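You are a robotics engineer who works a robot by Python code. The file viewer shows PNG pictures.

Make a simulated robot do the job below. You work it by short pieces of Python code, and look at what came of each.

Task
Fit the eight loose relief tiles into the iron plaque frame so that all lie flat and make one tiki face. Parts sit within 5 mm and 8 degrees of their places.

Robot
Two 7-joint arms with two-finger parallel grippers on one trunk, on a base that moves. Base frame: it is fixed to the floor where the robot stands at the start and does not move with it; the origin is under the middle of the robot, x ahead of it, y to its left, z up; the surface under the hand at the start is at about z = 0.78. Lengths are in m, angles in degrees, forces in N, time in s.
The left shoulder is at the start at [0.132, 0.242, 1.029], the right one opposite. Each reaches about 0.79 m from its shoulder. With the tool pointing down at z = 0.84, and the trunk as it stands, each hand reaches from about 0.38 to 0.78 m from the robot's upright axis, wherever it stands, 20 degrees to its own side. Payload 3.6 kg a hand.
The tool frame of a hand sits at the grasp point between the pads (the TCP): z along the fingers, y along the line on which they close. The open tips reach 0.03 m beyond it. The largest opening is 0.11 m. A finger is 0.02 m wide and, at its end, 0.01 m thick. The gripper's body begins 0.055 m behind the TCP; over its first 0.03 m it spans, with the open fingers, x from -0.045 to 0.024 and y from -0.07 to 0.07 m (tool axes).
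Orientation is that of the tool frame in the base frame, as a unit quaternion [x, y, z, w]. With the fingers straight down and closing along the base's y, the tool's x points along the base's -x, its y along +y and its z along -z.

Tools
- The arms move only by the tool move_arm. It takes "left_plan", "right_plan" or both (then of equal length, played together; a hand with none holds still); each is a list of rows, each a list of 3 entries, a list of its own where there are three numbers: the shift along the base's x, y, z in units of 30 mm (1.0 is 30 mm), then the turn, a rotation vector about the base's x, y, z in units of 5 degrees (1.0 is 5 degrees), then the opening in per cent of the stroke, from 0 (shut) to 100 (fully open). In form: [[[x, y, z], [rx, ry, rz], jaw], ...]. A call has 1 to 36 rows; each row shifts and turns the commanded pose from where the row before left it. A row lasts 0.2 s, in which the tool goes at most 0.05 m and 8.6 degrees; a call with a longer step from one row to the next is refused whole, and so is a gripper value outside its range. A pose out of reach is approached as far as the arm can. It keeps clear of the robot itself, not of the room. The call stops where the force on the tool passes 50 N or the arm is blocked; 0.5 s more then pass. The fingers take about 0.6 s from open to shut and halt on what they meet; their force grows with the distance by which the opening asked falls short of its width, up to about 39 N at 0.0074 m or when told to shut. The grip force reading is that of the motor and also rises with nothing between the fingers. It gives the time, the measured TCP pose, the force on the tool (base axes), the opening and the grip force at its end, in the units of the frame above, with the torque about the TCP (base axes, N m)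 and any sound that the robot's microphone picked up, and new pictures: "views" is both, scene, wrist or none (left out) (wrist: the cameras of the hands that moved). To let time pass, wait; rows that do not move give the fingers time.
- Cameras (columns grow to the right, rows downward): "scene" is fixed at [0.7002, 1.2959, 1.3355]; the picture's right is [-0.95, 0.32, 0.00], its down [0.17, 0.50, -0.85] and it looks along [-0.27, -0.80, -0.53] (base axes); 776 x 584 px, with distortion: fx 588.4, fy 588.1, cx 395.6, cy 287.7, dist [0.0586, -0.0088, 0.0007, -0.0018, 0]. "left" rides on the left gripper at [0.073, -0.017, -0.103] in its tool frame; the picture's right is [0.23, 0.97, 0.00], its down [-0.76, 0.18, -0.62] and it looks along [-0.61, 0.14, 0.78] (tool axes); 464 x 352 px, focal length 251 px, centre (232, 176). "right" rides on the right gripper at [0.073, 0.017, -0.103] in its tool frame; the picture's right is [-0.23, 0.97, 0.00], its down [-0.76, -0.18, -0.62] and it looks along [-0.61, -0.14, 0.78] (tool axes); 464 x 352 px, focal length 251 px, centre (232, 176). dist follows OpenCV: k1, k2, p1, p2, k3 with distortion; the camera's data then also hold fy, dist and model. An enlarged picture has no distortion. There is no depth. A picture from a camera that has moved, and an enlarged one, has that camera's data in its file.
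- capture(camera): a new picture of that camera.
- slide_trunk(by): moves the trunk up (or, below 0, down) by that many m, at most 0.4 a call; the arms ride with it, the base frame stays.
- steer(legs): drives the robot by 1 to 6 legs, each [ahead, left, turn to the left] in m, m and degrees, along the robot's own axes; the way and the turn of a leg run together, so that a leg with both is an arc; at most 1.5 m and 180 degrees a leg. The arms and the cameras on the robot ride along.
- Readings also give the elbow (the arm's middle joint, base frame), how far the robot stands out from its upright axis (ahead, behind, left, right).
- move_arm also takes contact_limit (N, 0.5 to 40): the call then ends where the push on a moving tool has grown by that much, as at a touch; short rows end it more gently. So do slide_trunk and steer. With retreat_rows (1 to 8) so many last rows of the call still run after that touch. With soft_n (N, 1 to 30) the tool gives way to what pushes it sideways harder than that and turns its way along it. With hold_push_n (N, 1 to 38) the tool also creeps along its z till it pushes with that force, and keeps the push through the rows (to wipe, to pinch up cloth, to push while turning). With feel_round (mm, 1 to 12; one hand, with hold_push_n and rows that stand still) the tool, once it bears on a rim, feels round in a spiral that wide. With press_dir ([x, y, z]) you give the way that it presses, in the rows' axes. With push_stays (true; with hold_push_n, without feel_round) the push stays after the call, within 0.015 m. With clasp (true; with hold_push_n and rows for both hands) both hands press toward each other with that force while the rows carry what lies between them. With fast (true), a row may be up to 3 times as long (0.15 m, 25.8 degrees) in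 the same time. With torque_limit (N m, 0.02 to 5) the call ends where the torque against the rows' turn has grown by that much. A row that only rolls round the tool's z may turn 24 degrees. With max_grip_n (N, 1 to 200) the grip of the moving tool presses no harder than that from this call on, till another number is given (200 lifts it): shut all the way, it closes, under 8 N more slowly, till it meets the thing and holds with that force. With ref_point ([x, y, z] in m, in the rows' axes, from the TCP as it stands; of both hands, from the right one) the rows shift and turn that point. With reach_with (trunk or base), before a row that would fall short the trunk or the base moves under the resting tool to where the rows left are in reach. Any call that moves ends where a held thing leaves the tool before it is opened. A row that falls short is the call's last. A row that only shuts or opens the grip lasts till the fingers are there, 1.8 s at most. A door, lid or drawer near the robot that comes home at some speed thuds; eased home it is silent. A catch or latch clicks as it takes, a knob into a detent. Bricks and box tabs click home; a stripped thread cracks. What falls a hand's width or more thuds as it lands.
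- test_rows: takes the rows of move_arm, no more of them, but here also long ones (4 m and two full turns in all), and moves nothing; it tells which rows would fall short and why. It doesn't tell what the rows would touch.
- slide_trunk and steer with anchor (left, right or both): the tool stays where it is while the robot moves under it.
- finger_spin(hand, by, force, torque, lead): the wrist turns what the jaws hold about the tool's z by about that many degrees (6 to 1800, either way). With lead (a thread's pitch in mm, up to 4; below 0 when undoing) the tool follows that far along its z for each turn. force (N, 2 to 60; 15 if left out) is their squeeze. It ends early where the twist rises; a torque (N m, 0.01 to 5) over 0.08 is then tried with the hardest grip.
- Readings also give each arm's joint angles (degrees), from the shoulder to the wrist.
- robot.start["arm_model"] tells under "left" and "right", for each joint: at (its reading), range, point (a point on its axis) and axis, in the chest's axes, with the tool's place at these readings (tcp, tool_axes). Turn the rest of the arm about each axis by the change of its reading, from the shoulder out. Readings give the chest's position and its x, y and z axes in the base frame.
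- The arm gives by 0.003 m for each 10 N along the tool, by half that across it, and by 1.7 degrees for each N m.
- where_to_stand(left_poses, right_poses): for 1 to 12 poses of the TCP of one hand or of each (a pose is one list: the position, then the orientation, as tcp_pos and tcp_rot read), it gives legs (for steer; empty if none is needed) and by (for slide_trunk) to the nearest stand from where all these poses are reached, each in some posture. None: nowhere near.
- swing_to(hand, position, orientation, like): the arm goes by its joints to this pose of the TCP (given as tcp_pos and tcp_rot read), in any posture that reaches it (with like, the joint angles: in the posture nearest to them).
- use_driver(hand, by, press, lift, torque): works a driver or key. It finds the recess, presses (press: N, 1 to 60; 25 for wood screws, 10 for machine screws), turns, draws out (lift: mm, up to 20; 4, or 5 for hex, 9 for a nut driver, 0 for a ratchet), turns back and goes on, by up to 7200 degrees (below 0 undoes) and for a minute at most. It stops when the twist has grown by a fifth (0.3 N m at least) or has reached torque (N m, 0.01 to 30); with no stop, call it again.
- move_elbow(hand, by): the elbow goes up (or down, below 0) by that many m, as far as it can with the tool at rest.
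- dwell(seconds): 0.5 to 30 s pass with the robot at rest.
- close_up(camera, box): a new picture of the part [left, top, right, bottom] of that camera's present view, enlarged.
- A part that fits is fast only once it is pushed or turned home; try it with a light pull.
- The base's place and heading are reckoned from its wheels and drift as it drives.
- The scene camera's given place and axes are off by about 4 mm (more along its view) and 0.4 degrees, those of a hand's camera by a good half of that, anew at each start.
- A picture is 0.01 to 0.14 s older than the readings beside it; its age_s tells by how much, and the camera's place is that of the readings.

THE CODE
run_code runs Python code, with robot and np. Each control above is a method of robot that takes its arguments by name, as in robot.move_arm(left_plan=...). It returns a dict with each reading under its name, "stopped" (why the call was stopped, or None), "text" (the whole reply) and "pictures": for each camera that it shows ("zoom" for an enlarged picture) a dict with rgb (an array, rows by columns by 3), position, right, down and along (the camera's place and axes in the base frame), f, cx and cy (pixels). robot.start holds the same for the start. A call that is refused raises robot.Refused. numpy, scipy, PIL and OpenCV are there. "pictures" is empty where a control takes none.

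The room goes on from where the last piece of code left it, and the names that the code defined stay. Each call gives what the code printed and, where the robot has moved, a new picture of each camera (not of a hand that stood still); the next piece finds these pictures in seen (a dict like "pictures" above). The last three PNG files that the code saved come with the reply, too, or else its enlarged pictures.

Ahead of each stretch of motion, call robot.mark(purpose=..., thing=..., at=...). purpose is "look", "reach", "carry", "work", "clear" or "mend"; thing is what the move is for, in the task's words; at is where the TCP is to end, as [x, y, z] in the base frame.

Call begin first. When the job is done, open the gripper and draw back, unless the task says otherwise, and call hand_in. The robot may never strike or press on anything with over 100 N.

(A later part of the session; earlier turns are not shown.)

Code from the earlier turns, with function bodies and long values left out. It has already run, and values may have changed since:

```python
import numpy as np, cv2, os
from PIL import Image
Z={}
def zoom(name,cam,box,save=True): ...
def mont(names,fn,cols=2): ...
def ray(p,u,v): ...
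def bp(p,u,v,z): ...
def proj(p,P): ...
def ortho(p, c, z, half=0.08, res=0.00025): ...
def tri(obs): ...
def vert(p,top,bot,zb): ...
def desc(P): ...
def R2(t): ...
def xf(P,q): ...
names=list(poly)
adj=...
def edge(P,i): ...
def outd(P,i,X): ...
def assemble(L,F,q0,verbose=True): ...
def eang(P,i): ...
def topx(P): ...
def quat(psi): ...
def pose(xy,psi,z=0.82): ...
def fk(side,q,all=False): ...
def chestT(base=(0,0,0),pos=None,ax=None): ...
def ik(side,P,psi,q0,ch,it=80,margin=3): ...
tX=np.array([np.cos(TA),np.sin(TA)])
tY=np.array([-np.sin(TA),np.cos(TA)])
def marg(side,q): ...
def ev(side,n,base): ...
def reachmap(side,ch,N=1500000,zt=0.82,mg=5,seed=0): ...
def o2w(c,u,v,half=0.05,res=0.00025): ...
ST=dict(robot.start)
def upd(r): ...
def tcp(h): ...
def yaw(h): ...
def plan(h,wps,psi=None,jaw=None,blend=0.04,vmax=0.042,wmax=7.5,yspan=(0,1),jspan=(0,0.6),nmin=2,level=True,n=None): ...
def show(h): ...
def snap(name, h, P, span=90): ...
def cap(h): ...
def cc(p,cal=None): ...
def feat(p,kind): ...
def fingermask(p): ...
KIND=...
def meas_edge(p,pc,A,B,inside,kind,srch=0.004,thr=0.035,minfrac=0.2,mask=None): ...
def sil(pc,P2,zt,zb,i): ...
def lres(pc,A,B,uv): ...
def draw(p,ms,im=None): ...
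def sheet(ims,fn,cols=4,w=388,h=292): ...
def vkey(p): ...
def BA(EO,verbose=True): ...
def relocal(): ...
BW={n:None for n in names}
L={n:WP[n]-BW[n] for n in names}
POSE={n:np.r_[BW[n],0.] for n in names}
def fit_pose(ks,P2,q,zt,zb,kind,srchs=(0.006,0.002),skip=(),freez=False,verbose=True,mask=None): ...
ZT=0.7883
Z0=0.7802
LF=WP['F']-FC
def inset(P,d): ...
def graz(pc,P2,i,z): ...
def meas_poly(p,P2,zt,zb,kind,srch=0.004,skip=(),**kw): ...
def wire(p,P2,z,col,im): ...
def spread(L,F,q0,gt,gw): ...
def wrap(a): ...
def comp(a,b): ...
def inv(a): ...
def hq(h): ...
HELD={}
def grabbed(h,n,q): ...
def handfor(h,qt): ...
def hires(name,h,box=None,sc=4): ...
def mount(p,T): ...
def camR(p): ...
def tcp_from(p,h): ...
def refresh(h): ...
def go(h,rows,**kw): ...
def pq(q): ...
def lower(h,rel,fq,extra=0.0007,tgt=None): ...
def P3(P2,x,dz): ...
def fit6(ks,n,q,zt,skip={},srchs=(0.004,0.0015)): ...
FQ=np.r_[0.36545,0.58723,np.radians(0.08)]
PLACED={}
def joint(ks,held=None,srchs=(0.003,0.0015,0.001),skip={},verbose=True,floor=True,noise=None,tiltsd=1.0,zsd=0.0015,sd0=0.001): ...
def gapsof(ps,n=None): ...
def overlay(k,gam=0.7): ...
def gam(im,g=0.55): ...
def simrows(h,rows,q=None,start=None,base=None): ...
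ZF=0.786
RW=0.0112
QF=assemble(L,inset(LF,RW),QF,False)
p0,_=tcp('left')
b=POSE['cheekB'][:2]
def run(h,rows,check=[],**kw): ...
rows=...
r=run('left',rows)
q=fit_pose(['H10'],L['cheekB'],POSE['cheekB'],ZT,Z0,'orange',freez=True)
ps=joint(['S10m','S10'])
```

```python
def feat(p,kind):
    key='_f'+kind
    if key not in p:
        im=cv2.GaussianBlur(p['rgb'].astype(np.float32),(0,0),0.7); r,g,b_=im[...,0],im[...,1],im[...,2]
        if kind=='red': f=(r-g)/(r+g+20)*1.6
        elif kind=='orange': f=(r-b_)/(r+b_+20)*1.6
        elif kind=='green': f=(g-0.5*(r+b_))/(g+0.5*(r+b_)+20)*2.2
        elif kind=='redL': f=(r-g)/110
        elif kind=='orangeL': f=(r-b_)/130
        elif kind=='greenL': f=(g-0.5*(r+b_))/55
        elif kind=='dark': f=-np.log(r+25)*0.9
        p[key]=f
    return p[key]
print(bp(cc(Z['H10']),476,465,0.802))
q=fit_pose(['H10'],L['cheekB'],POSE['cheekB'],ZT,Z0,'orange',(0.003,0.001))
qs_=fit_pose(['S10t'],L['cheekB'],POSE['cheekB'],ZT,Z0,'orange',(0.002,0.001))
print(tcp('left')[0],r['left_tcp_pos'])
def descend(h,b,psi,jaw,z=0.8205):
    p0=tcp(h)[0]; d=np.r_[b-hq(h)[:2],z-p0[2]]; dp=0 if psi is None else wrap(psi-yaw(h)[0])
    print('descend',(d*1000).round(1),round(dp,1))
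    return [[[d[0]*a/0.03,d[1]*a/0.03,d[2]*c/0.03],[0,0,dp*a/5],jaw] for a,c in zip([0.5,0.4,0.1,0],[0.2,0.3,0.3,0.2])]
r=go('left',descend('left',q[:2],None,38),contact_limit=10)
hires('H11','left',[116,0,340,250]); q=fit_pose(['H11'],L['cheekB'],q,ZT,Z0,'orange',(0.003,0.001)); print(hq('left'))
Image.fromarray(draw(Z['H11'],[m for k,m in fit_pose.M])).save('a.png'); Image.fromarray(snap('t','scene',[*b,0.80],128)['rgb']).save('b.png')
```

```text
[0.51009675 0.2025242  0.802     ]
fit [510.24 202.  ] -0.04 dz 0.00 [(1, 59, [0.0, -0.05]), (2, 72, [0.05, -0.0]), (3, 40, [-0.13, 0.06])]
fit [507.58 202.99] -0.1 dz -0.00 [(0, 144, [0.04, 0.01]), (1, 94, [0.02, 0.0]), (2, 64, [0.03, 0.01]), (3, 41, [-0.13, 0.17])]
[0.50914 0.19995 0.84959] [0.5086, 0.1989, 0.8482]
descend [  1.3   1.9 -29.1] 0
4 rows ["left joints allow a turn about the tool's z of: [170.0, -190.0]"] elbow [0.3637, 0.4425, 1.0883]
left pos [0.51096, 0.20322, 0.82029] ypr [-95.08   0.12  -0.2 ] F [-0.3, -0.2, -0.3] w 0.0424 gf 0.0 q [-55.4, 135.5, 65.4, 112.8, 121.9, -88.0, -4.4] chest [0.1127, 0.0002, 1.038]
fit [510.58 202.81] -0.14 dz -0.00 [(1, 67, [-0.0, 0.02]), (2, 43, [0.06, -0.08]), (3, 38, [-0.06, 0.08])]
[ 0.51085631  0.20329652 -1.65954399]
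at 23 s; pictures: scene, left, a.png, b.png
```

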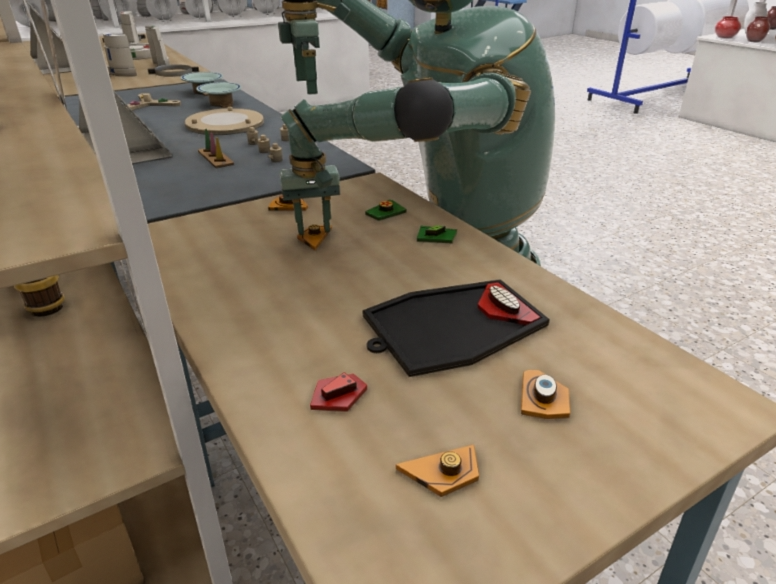

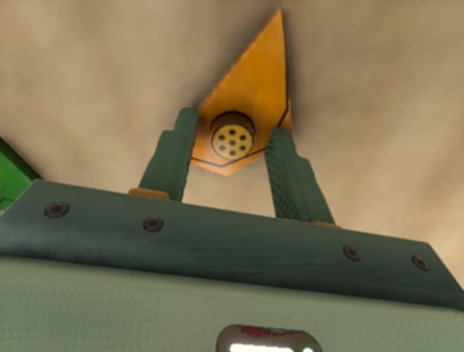

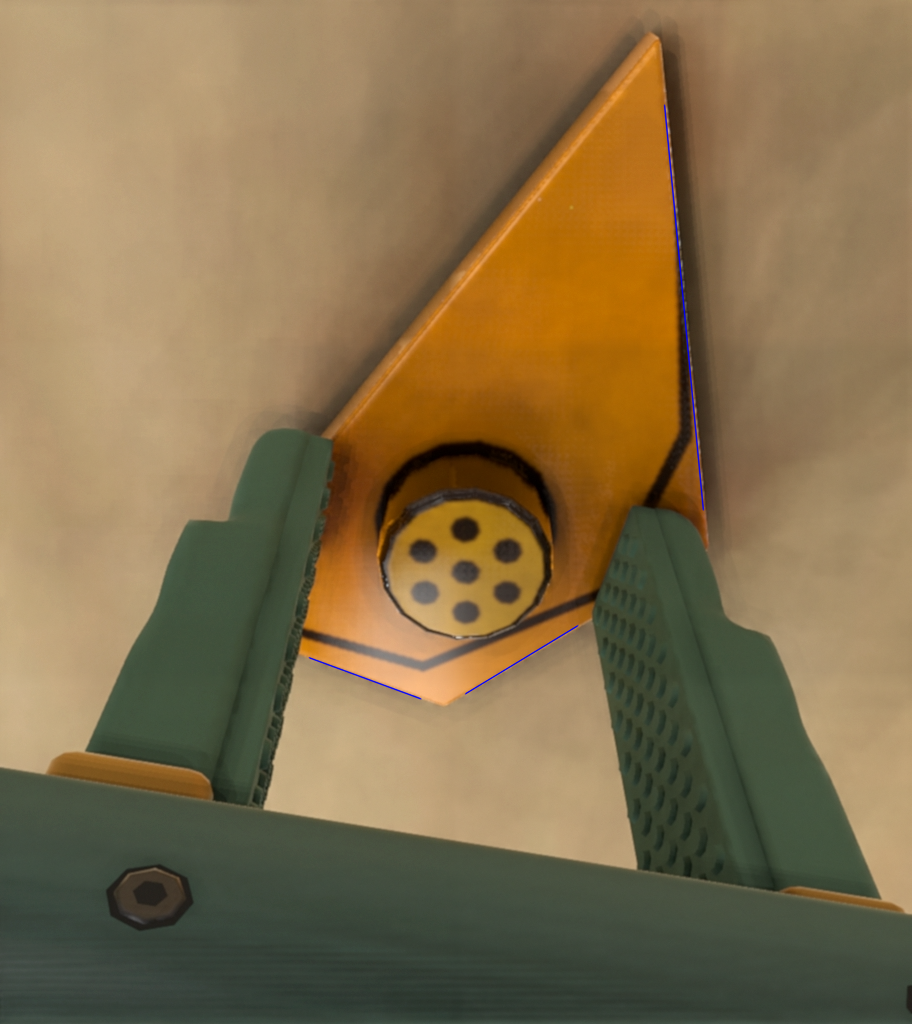

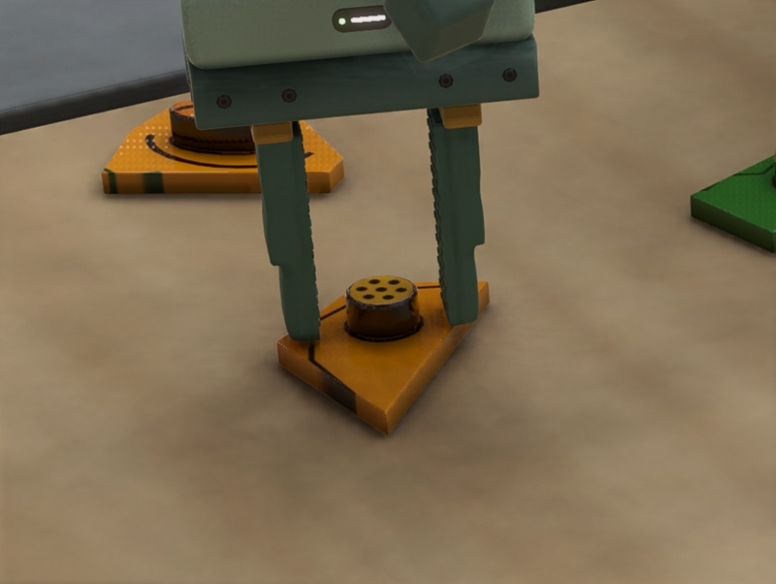

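```python
from scipy.optimize import minimize
def contacts(n):
    W=xf(L[n],QF[n]); out=[]
    for a,i,b,j in adj:
        for (m,e,o) in[(a,i,b),(b,j,a)]:
            if m==n and (o=='F' or o in PLACED):
                A,B=edge(W,e); t=(B-A)/np.linalg.norm(B-A); out.append((o,np.array([t[1],-t[0]])))
    return out
def free_offset(n,c):
    N=np.array([v for _,v in contacts(n)])
    s=minimize(lambda d:d@d,np.zeros(2),constraints=[dict(type='ineq',fun=lambda d:N@d-c*1000)]); print('offset',s.x.round(1),s.success); return s.x/1000
def grip(h,w_pct,n,key):
    r=go(h,[[[0,0,0],[0,0,0],0]],max_grip_n=25)
    hires(key,h,[116,0,340,250]); q=fit_pose([key],L[n],POSE[n],ZT,Z0,KIND[n],(0.003,0.001)); grabbed(h,n,q)
    Image.fromarray(wire(Z[key],xf(L[n],q),ZT,(0,255,0),draw(Z[key],[m for k,m in fit_pose.M]))).save('a.png'); return q
POSE['cheekB']=q
q=grip('left',0,'cheekB','H12')
off=free_offset('cheekB',0.006)
xy,ps_=handfor('left',comp(FQ,QF['cheekB']+np.r_[off,0])); ps_=yaw('left')[0]+wrap(ps_-yaw('left')[0]); print(xy,ps_)
p0,_=tcp('left'); zf=ZF+0.008+HELD['left']['dz']+0.004
rows=plan('left',[[p0[0],p0[1],0.878],[xy[0],xy[1],0.878],[xy[0],xy[1],zf]],ps_,None,blend=[0.025,0.022],vmax=0.036,yspan=(0.06,0.86))
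print(len(rows),robot.test_rows(left_plan=rows)['text'],simrows('left',rows)); print(np.round([np.array(a[0])*30 for a in rows],1)[-6:])
```

```text
1 rows ['left_mean force: [0.11, -0.08, 0.67]', 'right_mean force: [-0.05, 0.05, -0.03]', "left joints allow a turn about the tool's z of: [170.0, -190.0]"] elbow [0.3648, 0.4415, 1.089]
left pos [0.5101, 0.2042, 0.82044] ypr [-9.497e+01  7.000e-02  8.000e-02] F [0.5, 0.0, 2.1] w 0.0238 gf 22.0 q [-55.4, 135.3, 65.4, 113.1, 121.5, -87.6, -4.4] chest [0.1124, 0.0, 1.0381]
fit [510.58 204.09] -0.03 dz -0.00 [(1, 70, [0.01, -0.0]), (2, 39, [-0.01, 0.01]), (3, 26, [0.0, 0.0])]
rel [0.1 0.4] 94.9 dz 0.032139999999999946
offset [12.2  5.2] True
[0.33966818 0.5352129 ] 23.67782965630093
21 every row is in reach (array([ -23.,   63.,   56.,  118.,  132., -141.,   83.]), np.float64(0.0), array([0.064, 0.531, 0.931]), np.float64(0.931))
[[-10.3  20.    0. ]
 [-10.3  20.    0. ]
 [-10.3  20.    0. ]
 [-12.4  24.1 -13.2]
 [ -0.5   1.1 -24.5]
 [  0.    0.  -10.2]]
at 24 s; pictures: scene, left, a.png
```

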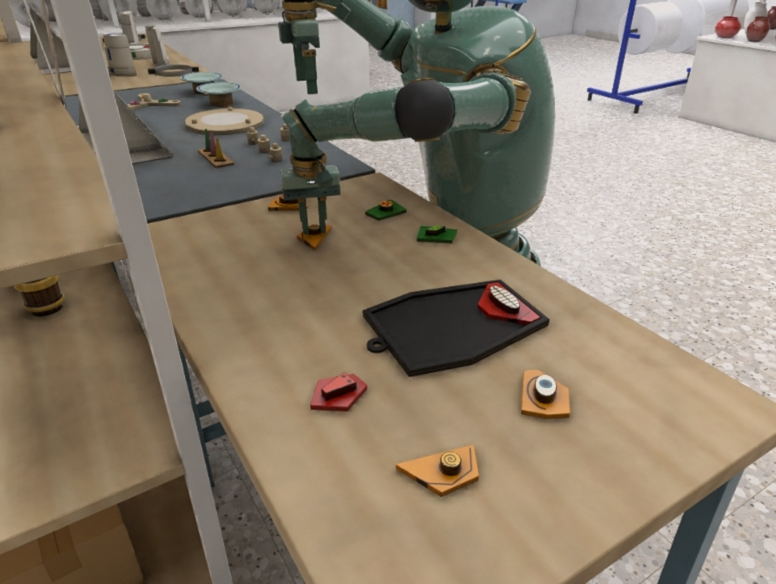

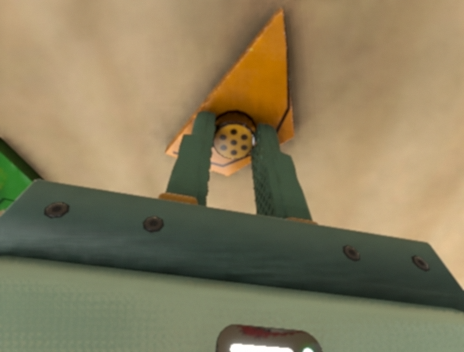

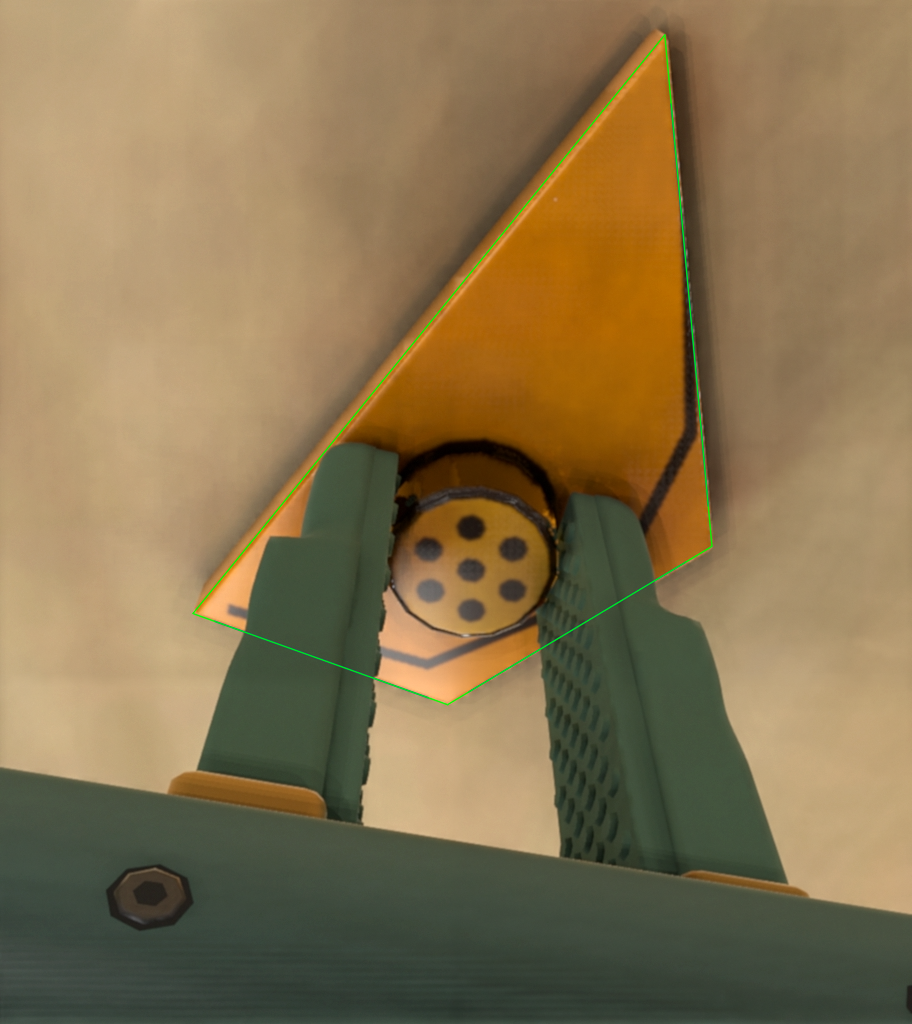

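```python
import inspect
def carry_rows(h,n,off,above=0.004,zc=0.878,turn=None):
    xy,ps_=handfor(h,comp(FQW(h),QF[n]+np.r_[off,0])); ps_=yaw(h)[0]+(wrap(ps_-yaw(h)[0]) if turn is None else turn+wrap(ps_-yaw(h)[0]-turn))
    p0,_=tcp(h); zf=ZF+0.008+HELD[h]['dz']+above
    rows=plan(h,[[p0[0],p0[1],zc],[xy[0],xy[1],zc],[xy[0],xy[1],zf+0.010]],ps_,None,blend=[0.025,0.02],vmax=0.036,wmax=8,yspan=(0.05,0.88))
    rows+=[[[0,0,-0.007/0.03],[0,0,0],0],[[0,0,-0.003/0.03],[0,0,0],0]]
    return rows,[float(xy[0]),float(xy[1]),float(zf)],ps_
def FQW(h): return FQ
_meas_edge=meas_edge
def meas_edge(p,pc,A,B,inside,kind,srch=0.004,**kw):
    if LIN[0] and kind in('red','orange','green'): kind+='L'
    return _meas_edge(p,pc,A,B,inside,kind,srch,**kw)
LIN=[False]
_joint=joint
def joint(*a,**k):
    LIN[0]=True
    try: o=_joint(*a,**k)
    finally: LIN[0]=False
    return o
CNT=[20]
def look(h,held=True,skip={},ztop=None,**kw):
    CNT[0]+=1; i=CNT[0]; ks=['H%d'%i,'S%da'%i,'S%db'%i]
    hires(ks[0],h); zoom(ks[1],'scene',[350,255,470,385],False) if False else None
    hires(ks[1],'scene',[355,262,560,390],sc=6) if False else None
    zoom(ks[1],'scene',[352,262,512,382],False); zoom(ks[2],'scene',[430,262,558,358],False)
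    hd=None
    if held:
        n=HELD[h]['n']; q=comp(W2S(),comp(hq(h),HELD[h]['rel'])); hd=(n,np.r_[q,tcp(h)[0][2]-HELD[h]['dz'] if ztop is None else ztop,0,0])
    sk={(ks[0],)+s_[1:] if s_[0]=='H' else (k,)+s_[1:] for s_ in skip for k in ks[1:]}
    ps=joint(ks,hd,skip=sk,**kw); gapsof(ps)
    Image.fromarray(overlay(ks[0])).save('a.png'); Image.fromarray(np.hstack([overlay(ks[1]),overlay(ks[2])])).save('b.png'); look.ks=ks; look.hd=hd
    return ps
def W2S(): return np.zeros(3)
rows,at,ps_=carry_rows('left','cheekB',off)
robot.mark(purpose='carry',thing='dotted cheek tile',at=[float(v) for v in comp(FQ,QF['cheekB'])[:2]]+[0.826])
r=run('left',rows); print(at,ps_)
ps=look('left')
```

```text
every row is in reach (array([ -23.,   63.,   56.,  118.,  132., -141.,   83.]), np.float64(0.0), array([0.065, 0.53 , 0.93 ]), np.float64(0.93))
21 rows ["left joints allow a turn about the tool's z of: [270.0, -100.0]"] elbow [0.058, 0.5341, 0.9408]
left pos [0.33904, 0.53422, 0.82972] ypr [23.29  0.18 -0.18] F [-0.5, -0.1, 0.1] w 0.0238 gf 22.6 q [-28.9, 64.3, 60.7, 118.4, 130.7, -136.4, 80.3] chest [0.1148, 0.0006, 1.0343]
[0.33966818044443076, 0.5352128971088012, 0.83014] 23.67782965630093
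H21 cam shift (world) [ 0.02  0.65 -0.15] [-0.09  0.17  0.01]
H21 F0:-0.0,-0.1 F1:0.5,0.7 F3:0.1,0.2 I3:0.2,0.2 mouth0:-0.6,-0.5 mouth2:-0.1,-0.1 mouth3:-0.1,-0.3 cheekB1:-0.0,-0.1 cheekB2:0.0,0.0 cheekB3:-0.1,0.0
S21a F0:-0.2,-0.2 F1:-0.2,0.0 F2:-0.1,-0.1 F3:-0.0,-0.1 F4:-0.2,-0.3 F5:0.0,-0.2 I0:0.1,0.1 I1:0.2,0.2 mouth0:-0.2,-0.5 mouth2:-0.2,-0.3 mouth3:-0.2,-0.1 mouth4:0.1,-0.2 mouth5:-0.3,-0.3 cheekB0:-0.1,-0.0 cheekB2:-0.0,-0.0 cheekB3:0.0,-0.1
S21b F1:-0.2,-0.0 F2:-0.2,-0.1 F3:-0.0,-0.1 mouth0:-0.3,-0.1 mouth2:-0.1,-0.2 mouth3:-0.1,-0.1 mouth4:0.1,-0.1 mouth5:-0.2,-0.2 cheekB0:-0.0,-0.0 cheekB2:-0.0,-0.0 cheekB3:0.1,-0.1
frame (array([365.49, 587.37]), np.float64(0.06))
mouth off nominal [0.03 0.25] 0.21
cheekB off nominal [11.48  5.53] -0.14 ztop 797.4 tilt [-0.56 -0.06]
gaps mouth0-F:[1.5 1. ] mouth1-F:[1.3 1.1] mouth5-F:[1.7 1.7] mouth4-cheekB:[6.9 6.9] cheekB0-F:[7.4 7.9]
at 28 s; pictures: scene, left, a.png, b.png
```

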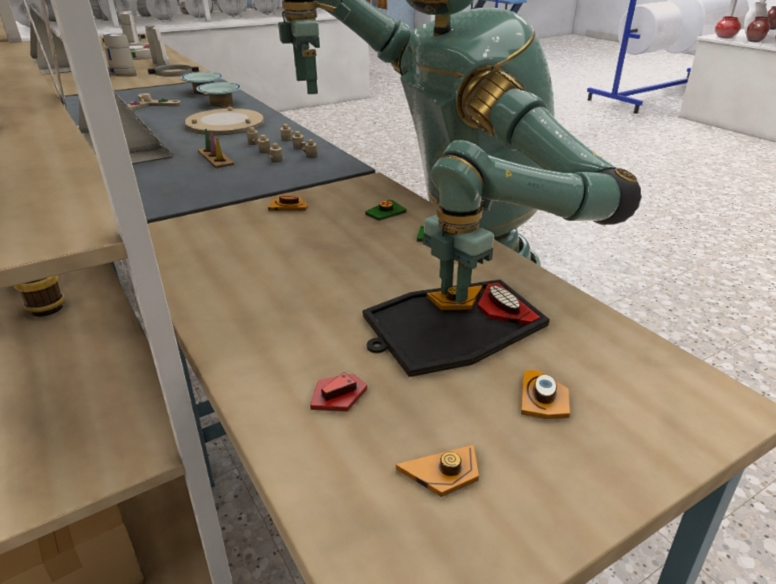

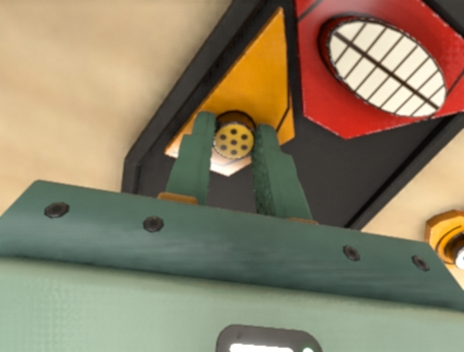

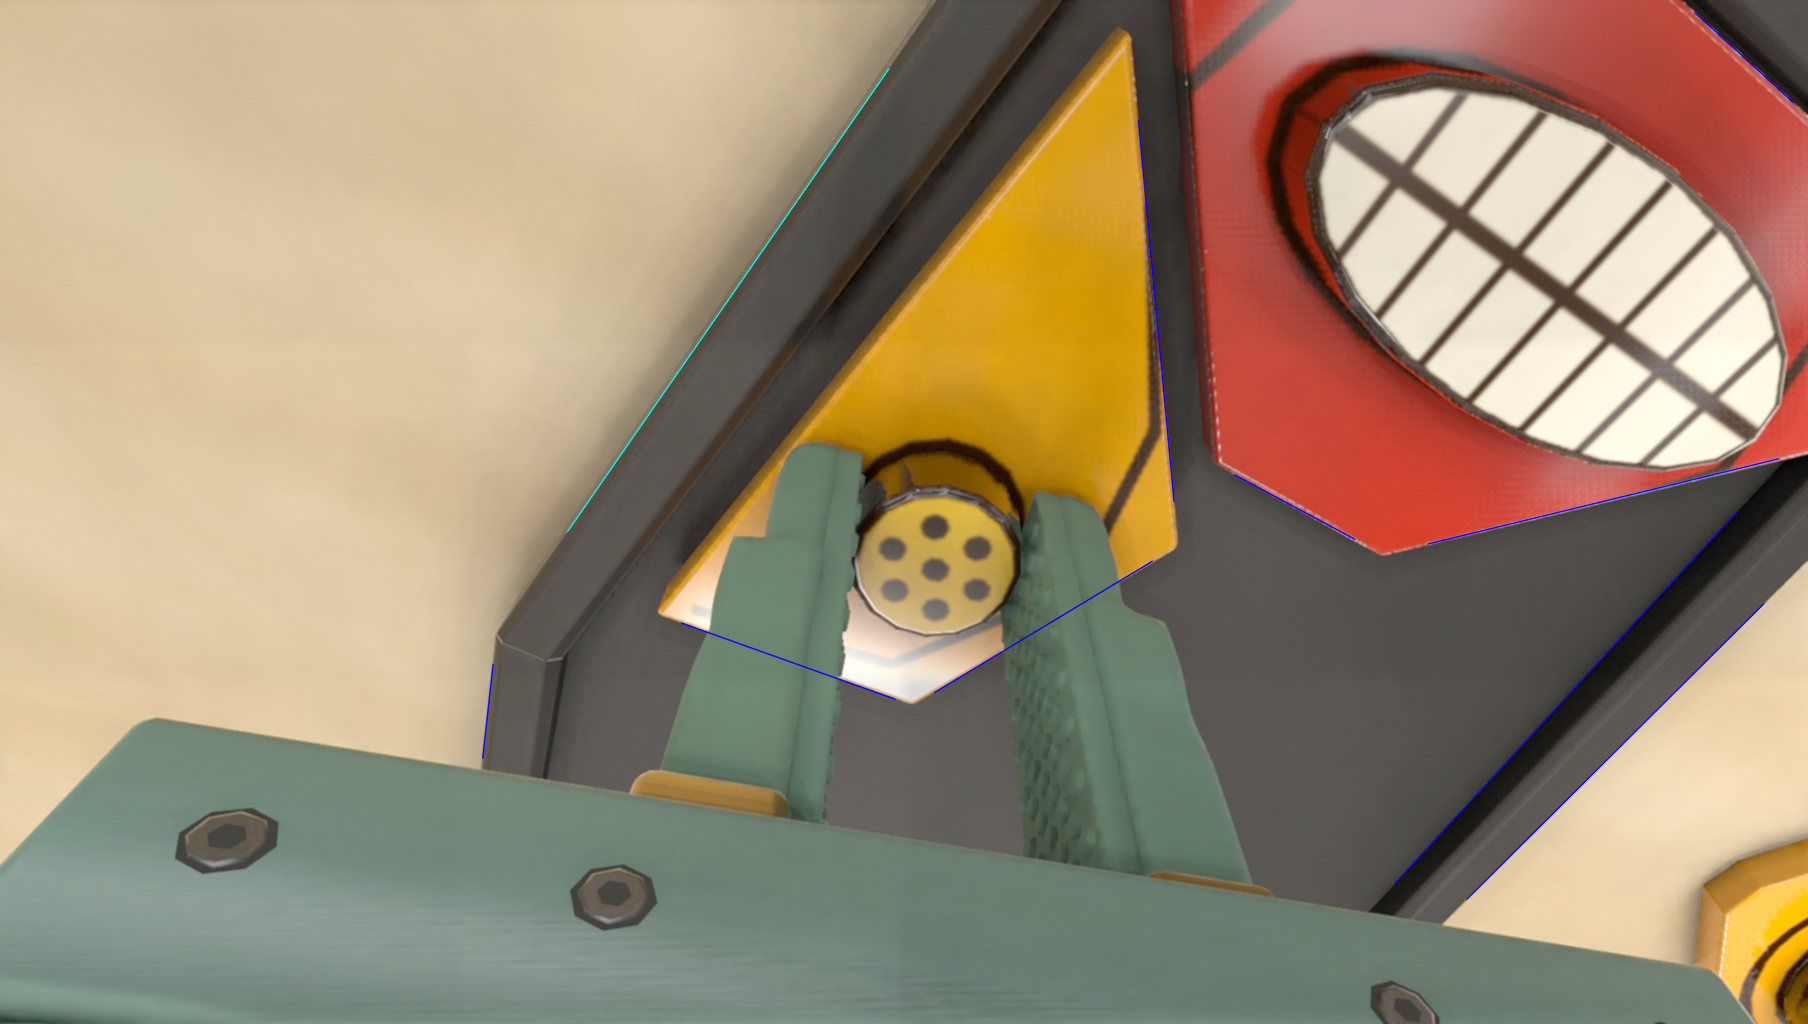

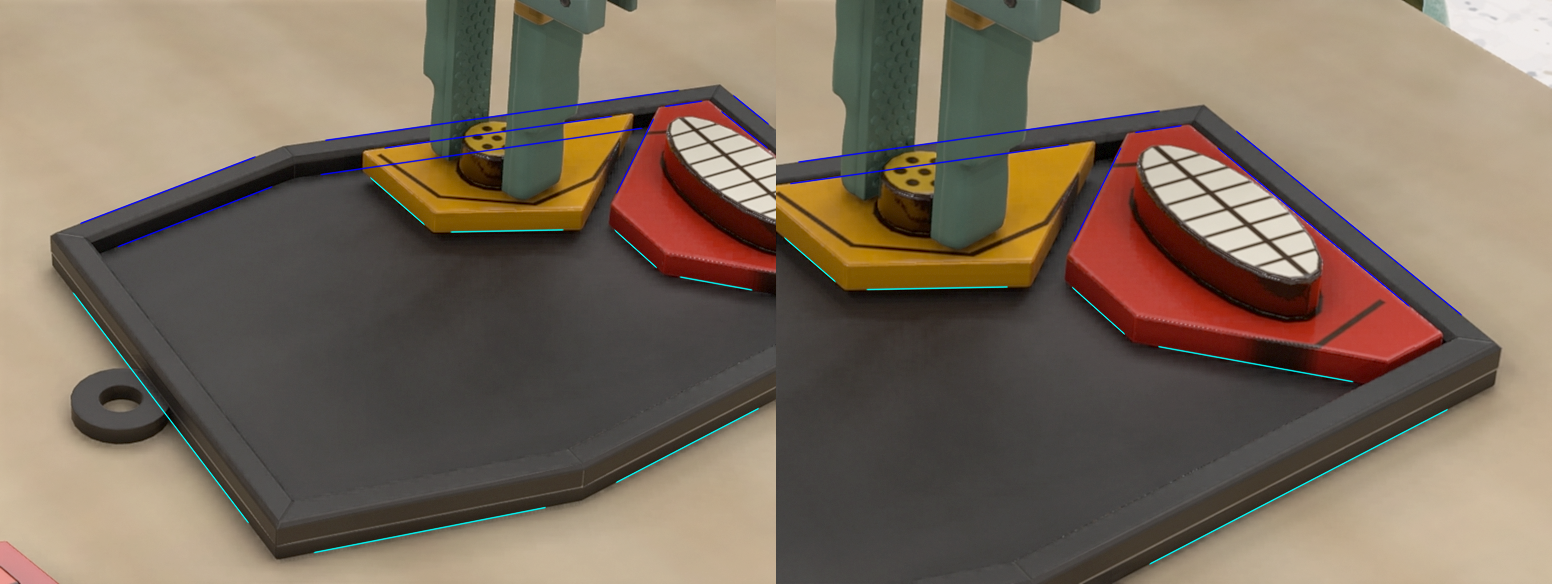

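```python
def home_rows(h,ps,bias=(0,0),press=0.0008,dyaw=0):
    n=HELD[h]['n']; x=ps[n]; qt=comp(ps['F'],QF[n]+np.r_[np.array(bias)/1000,np.radians(dyaw)])
    d=R2(-W2S()[2])@(qt[:2]-x[:2]); dp=wrap(np.degrees(qt[2]-x[2])); dz=ZF+0.008-x[3]-press
    print('home',(d*1000).round(2),round(dp,2),round(dz*1000,2))
    fl=[0.2,0.4,0.3,0.1,0]; z1=min(0,dz+press+0.0012); fz=[z1*0.4,z1*0.4,z1*0.2,0,dz-z1]
    return [[[d[0]*a/0.03,d[1]*a/0.03,c/0.03],[0,0,dp*a/5],0] for a,c in zip(fl,fz)]+[[[0,0,0],[0,0,0],0]]*3
def keep(ps):
    global FQ
    FQ=ps['F'].copy()
    for n in PLACED: PLACED[n]=ps[n][:3].copy()
keep(ps)
r=go('left',home_rows('left',ps,(-0.4,-0.1)),contact_limit=15); print(r['left_wrist_torque'])
ps=look('left',ztop=0.794)
```

```text
home [-11.88  -5.64] 0.14 -4.17
8 rows ['left_mean force: [-0.01, -0.22, -1.19]', 'right_mean force: [-0.02, -0.14, -0.36]', "left joints allow a turn about the tool's z of: [270.0, -100.0]"] elbow [0.0459, 0.5305, 0.9362]
left pos [0.32645, 0.52884, 0.82647] ypr [23.82  0.05  0.1 ] F [0.2, -0.4, -1.6] w 0.0238 gf 22.2 q [-30.6, 62.0, 62.4, 121.1, 130.9, -137.0, 81.5] chest [0.1148, 0.0006, 1.0343]
[0.0, -0.01, -0.02]
H22 cam shift (world) [ 0.38  0.24 -0.07] [-0.14  0.02  0.1 ]
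H22 F1:0.5,0.6 F2:-0.2,-0.1 F3:0.2,0.2 I3:0.3,0.2 mouth0:-0.1,-0.3 mouth2:-0.1,-0.1 mouth3:-0.2,-0.4 cheekB1:0.0,0.1 cheekB2:-0.1,0.1 cheekB3:-0.2,0.1
S22a F0:-0.3,-0.2 F1:-0.3,0.0 F2:-0.1,-0.1 F3:-0.0,-0.0 F4:-0.1,-0.2 F5:-0.1,-0.3 I0:0.1,0.1 I1:0.2,0.2 mouth0:-0.1,-0.5 mouth2:-0.2,-0.3 mouth3:-0.1,-0.1 mouth5:-0.2,-0.3 cheekB0:-0.0,-0.0 cheekB2:-0.1,-0.1 cheekB3:0.1,-0.0
S22b F1:-0.2,0.0 F2:-0.1,0.1 F3:-0.1,-0.0 mouth0:-0.2,-0.3 mouth2:-0.0,-0.2 mouth3:-0.1,-0.1 mouth5:-0.2,-0.3 cheekB0:0.0,-0.0 cheekB2:-0.0,-0.0 cheekB3:0.2,0.0
frame (array([365.38, 587.4 ]), np.float64(0.1))
mouth off nominal [0.18 0.27] -0.15
cheekB off nominal [-0.5  -0.27] 0.36 ztop 794.3 tilt [-0.38 -0.14]
gaps mouth0-F:[1.2 1.5] mouth1-F:[1.2 1.1] mouth5-F:[1.7 1.8] mouth4-cheekB:[1.2 2.2] cheekB0-F:[1.2 0.7]
at 30 s; pictures: scene, left, a.png, b.png
```

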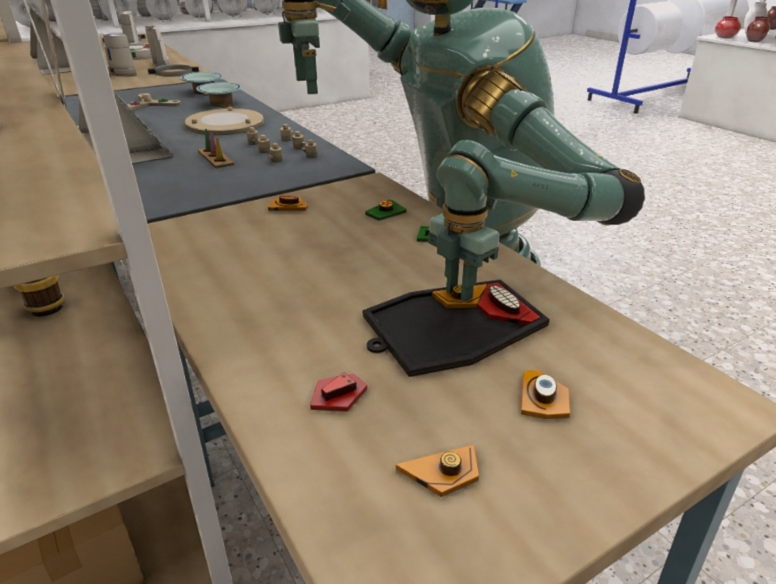

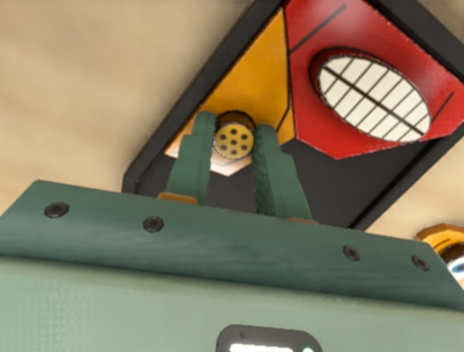

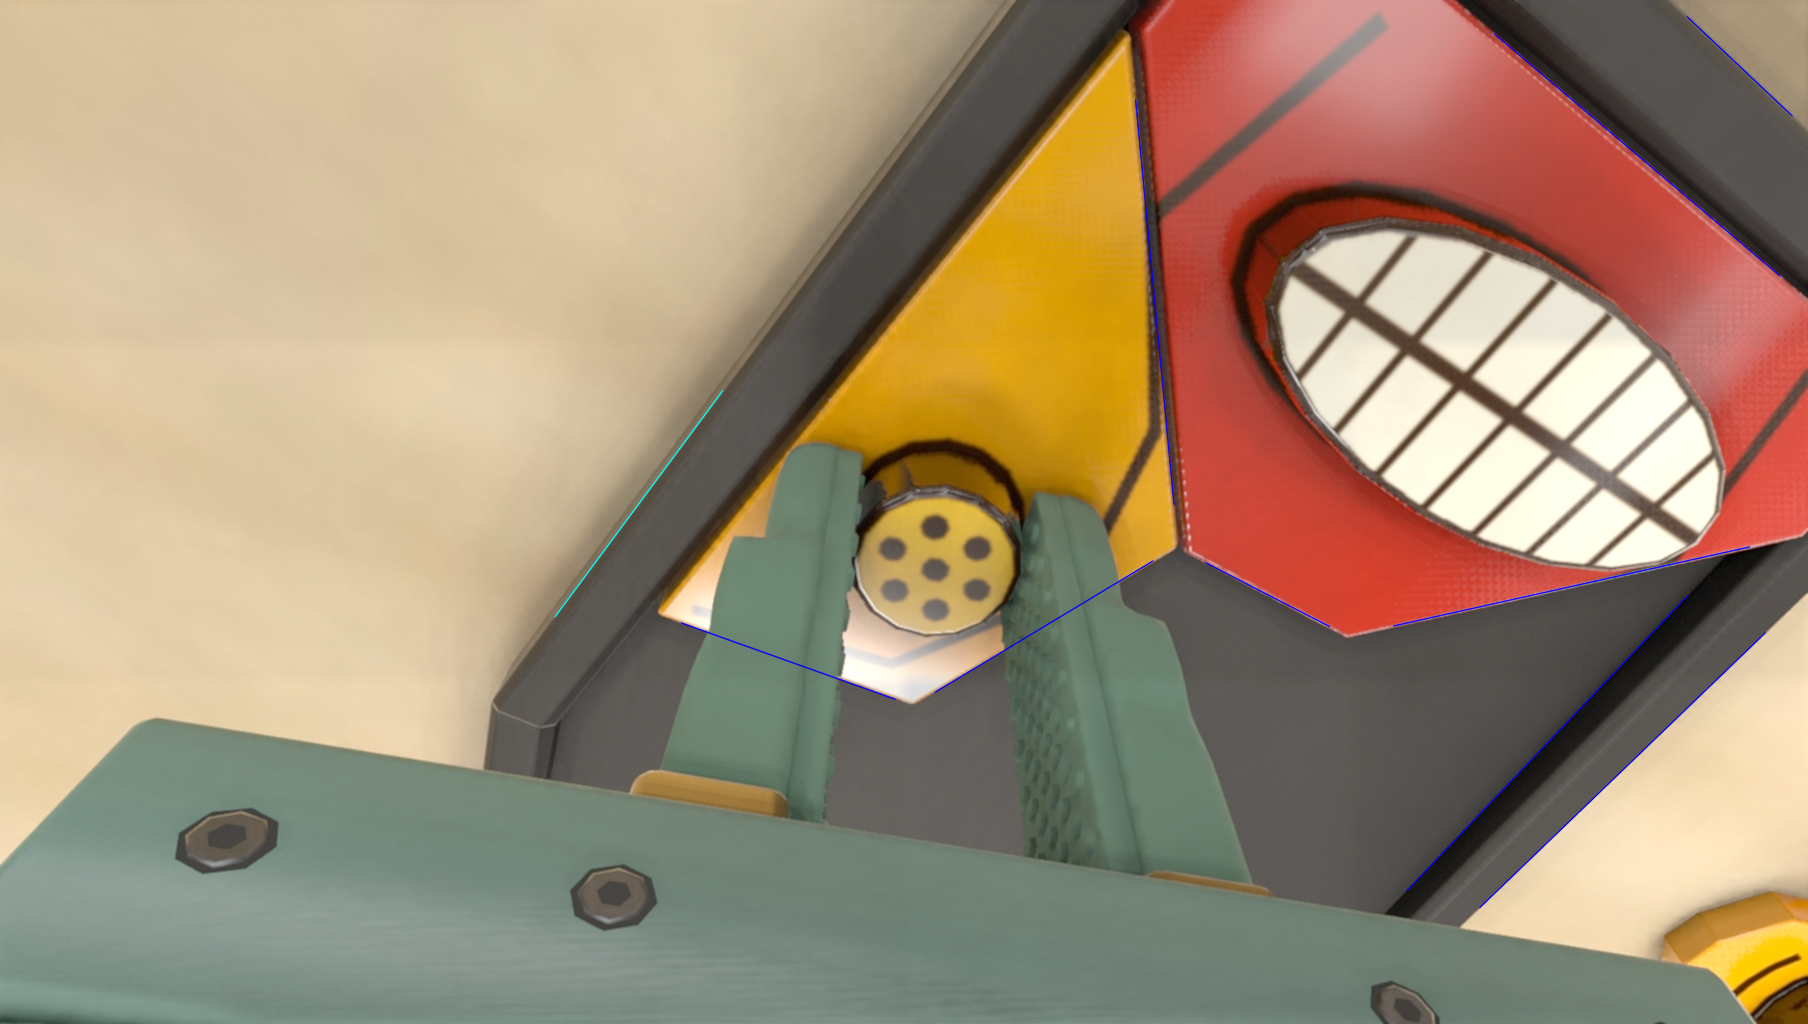

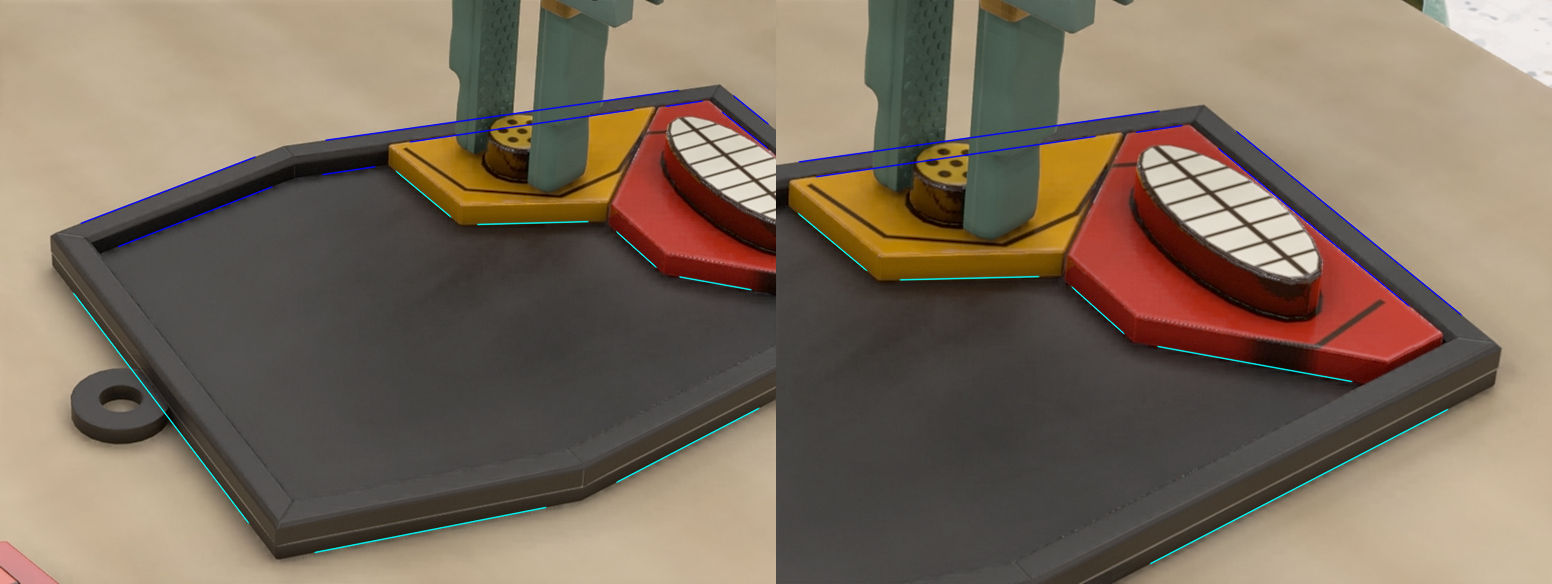

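```python
def release(h,ps,pct,down=0.0006,up=0.06):
    n=HELD[h]['n']; PLACED[n]=ps[n][:3].copy(); keep(ps)
    rows=[[[0,0,-down/0.03],[0,0,0],0],[[0,0,0],[0,0,0],pct]]
    if up: rows+=[[[0,0,up*f/0.03],[0,0,0],pct] for f in(0.2,0.4,0.3,0.1)]
    return rows
robot.mark(purpose='clear',thing='dotted cheek tile',at=[0.3265,0.529,0.89])
r=go('left',release('left',ps,36,up=0.065))
def seq(h,base,q,p,psi0,steps):
    ch=chestT(base,ST['chest position'],ST['chest axes'])
    for lab,xy,ps_ in steps:
        pts=[np.r_[p[:2],0.878],np.r_[xy,0.878],np.r_[xy,0.822]]; emax=0; zmin=9; mm=np.full(7,999.)
        path=[(p+(pts[0]-p)*t,psi0) for t in(0.5,1)]+[(pts[0]+(pts[1]-pts[0])*t,psi0+(ps_-psi0)*t) for t in np.linspace(0,1,25)]+[(pts[1]+(pts[2]-pts[1])*t,ps_) for t in(0.33,0.66,1)]
        for P,a in path:
            q,e,el=ik(h,P,a,q,ch,it=12,margin=2); emax=max(emax,e); zmin=min(zmin,el[2]); mm=np.minimum(mm,marg(h,q))
        print('   ',lab,q.round(0),'err %.1f'%(emax*1000),'elbow zmin %.2f'%zmin,'margins',mm.round(0)); p=pts[2]; psi0=ps_
    return q,p,psi0
TG={n:comp(FQ,QF[n])[:2] for n in names}
for Y0 in(0.22,0.28):
    b=Y0*tY; print(Y0,b.round(3)); sh=np.r_[b,0]
    seq('left',(b[0],b[1],0),np.array(ST['left_joint angles']),tcp('left')[0]+sh,yaw('left')[0],[('cheekA',BW['cheekA'],100),('place',TG['cheekA'],-61),('nose',BW['nose'],-68.5),('place',TG['nose'],-83),('eyeA',BW['eyeA'],-123),('place',TG['eyeA'],-92)])
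for Y0 in(0.52,0.55):
    b=Y0*tY; print(Y0,b.round(3)); sh=np.r_[b,0]
    seq('right',(b[0],b[1],0),np.array(ST['right_joint angles']),tcp('right')[0]+sh,0,[('eyeB',BW['eyeB'],-17),('place',TG['eyeB'],-66),('gB',BW['gB'],24),('place',TG['gB'],-33),('gA',BW['gA'],10),('place',TG['gA'],-90)])
```

```text
6 rows ["left joints allow a turn about the tool's z of: [270.0, -90.0]"] elbow [0.0542, 0.5448, 0.9836]
left pos [0.32629, 0.52891, 0.89012] ypr [23.75  0.17  0.12] F [-0.4, 1.7, -0.4] w 0.0396 gf 0.0 q [-43.4, 67.9, 80.4, 120.4, 144.9, -142.0, 88.3] chest [0.114, -0.0003, 1.0366]
0.22 [-0.054  0.213]
    cheekA [-61. 115.  63.  45. 135. -98. 107.] err 0.2 elbow zmin 0.98 margins [ 5. 32. 68. 24. 21. 23. 60.]
    place [ -43.   80.   60.  132.  122. -113.    9.] err 0.2 elbow zmin 1.00 margins [ 9. 32. 77. 12. 26. 38. 60.]
    nose [-64. 128.  70.  57. 131. -97. -35.] err 0.0 elbow zmin 1.01 margins [  2.  18.  77.  12.  26.  38. 137.]
    place [ -48.   92.   61.  132.  120. -104.   -6.] err 0.2 elbow zmin 1.03 margins [  6.  18.  77.  12.  28.  48. 139.]
    eyeA [ -28.   70.   56.  107.  124. -127.  -78.] err 0.2 elbow zmin 0.96 margins [21. 54. 78. 12. 27. 26. 94.]
    place [ -45.   94.   58.  119.  121. -103.  -28.] err 0.1 elbow zmin 0.97 margins [21. 53. 79. 25. 27. 26. 98.]
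0.28 [-0.069  0.271]
    cheekA [-58. 113.  63.  60. 131. -97. 120.] err 0.2 elbow zmin 0.98 margins [ 8. 34. 68. 24. 21. 23. 47.]
    place [ -53.   91.   67.  136.  120. -105.   19.] err 0.0 elbow zmin 1.03 margins [12. 34. 74.  8. 28. 47. 47.]
    nose [-64. 133.  71.  61. 131. -97. -27.] err 0.2 elbow zmin 1.03 margins [  2.  14.  70.   8.  28.  47. 145.]
    place [-52. 105.  64. 133. 119. -98.   4.] err 0.2 elbow zmin 1.05 margins [  5.  14.  76.  11.  28.  56. 147.]
    eyeA [ -37.   75.   58.  116.  123. -118.  -70.] err 0.2 elbow zmin 0.99 margins [ 19.  42.  78.  11.  27.  33. 102.]
    place [-50. 103.  62. 122. 120. -98. -19.] err 0.1 elbow zmin 0.99 margins [ 16.  44.  78.  22.  27.  33. 106.]
0.52 [-0.128  0.504]
    eyeB [ 134.   47. -143.   66.  -86.   75. -170.] err 59.8 elbow zmin 1.09 margins [28. 34.  4. 37. 58. 59.  2.]
    place [ 126.    0. -116.   85.  -90.   79.  -60.] err 59.9 elbow zmin 1.10 margins [29. 23.  4. 50. 73. 73.  2.]
    gB [ 143.   49. -133.  138. -107.   75. -145.] err 0.0 elbow zmin 1.13 margins [19. 24. 14.  6. 57. 79. 19.]
    place [ 116.  -21. -112.   45.  -95.   94. -113.] err 0.2 elbow zmin 1.06 margins [19.  2. 15.  6. 61. 65. 19.]
    gA [ 152.   69. -145.  121. -109.   85. -170.] err 20.6 elbow zmin 1.08 margins [10.  2.  2. 21. 55. 64.  2.]
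    place [ 123.   -7. -118.   65.  -87.   84.  -51.] err 20.6 elbow zmin 1.09 margins [10. 16.  2. 21. 56. 73.  2.]
0.55 [-0.136  0.533]
    eyeB [ 129.   51. -133.   65.  -96.   79. -170.] err 71.9 elbow zmin 1.10 margins [30. 34. 12. 37. 58. 59.  2.]
    place [ 127.    5. -117.   89.  -92.   79.  -61.] err 71.8 elbow zmin 1.12 margins [33. 28. 14. 49. 66. 73.  2.]
    gB [ 145.   55. -137.  137. -108.   77. -153.] err 0.0 elbow zmin 1.13 margins [16. 28. 10.  7. 56. 79. 12.]
    place [ 120.  -16. -118.   52.  -86.   88. -112.] err 0.0 elbow zmin 1.08 margins [16.  7. 12.  7. 60. 70. 12.]
    gA [ 151.   70. -145.  119. -112.   85. -170.] err 40.4 elbow zmin 1.09 margins [10.  7.  2. 23. 52. 70.  2.]
    place [ 123.   -2. -118.   69.  -88.   83.  -51.] err 40.4 elbow zmin 1.10 margins [10. 21.  2. 23. 53. 72.  2.]
at 32 s; pictures: scene, left
```

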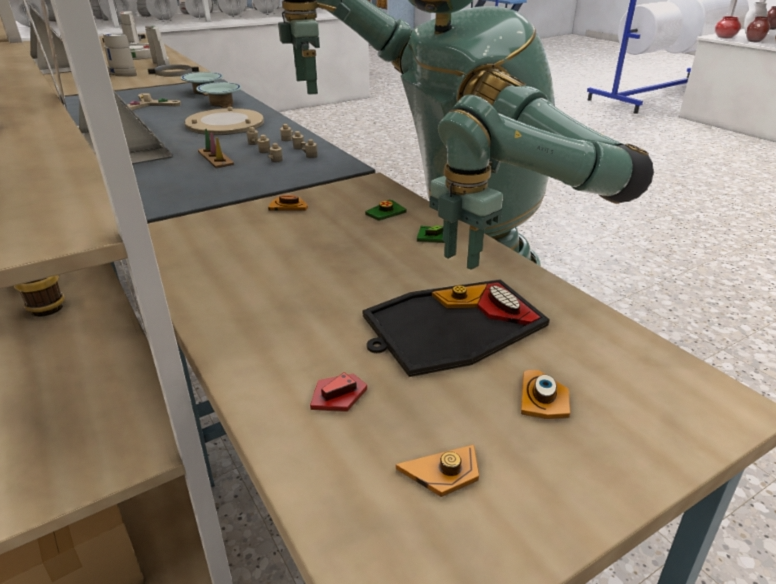

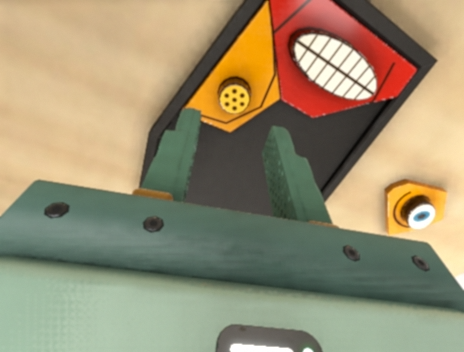

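```python
E=[bp(cc(Z['H5']),0,455,Z0),bp(cc(Z['H5']),133,720,Z0),bp(cc(Z['s_gA']),352,653-584,Z0),bp(cc(Z['s_gB']),1550-776,932-584,Z0)]
p=zoom('t','scene',[616,330,776,450],False); Image.fromarray(p['rgb']).save('a.png')
p2=zoom('t2','scene',[576,434,776,584],False); Image.fromarray(p2['rgb']).save('b.png')
for e in E: print(e.round(3),round(e[:2]@tX,3),round(e[:2]@tY,3))
print(ST['stands out'],ST['robot x, y, heading'])
```

```text
[0.118 0.518 0.78 ] 0.242 0.473
[0.133 0.461 0.78 ] 0.242 0.414
[ 0.27  -0.103  0.78 ] 0.236 -0.166
[0.157 0.357 0.78 ] 0.24 0.307
[0.525, 0.277, 0.61, 0.322] [-0.0018, -0.0008, -0.0]
at 32 s; pictures: a.png, b.png
```

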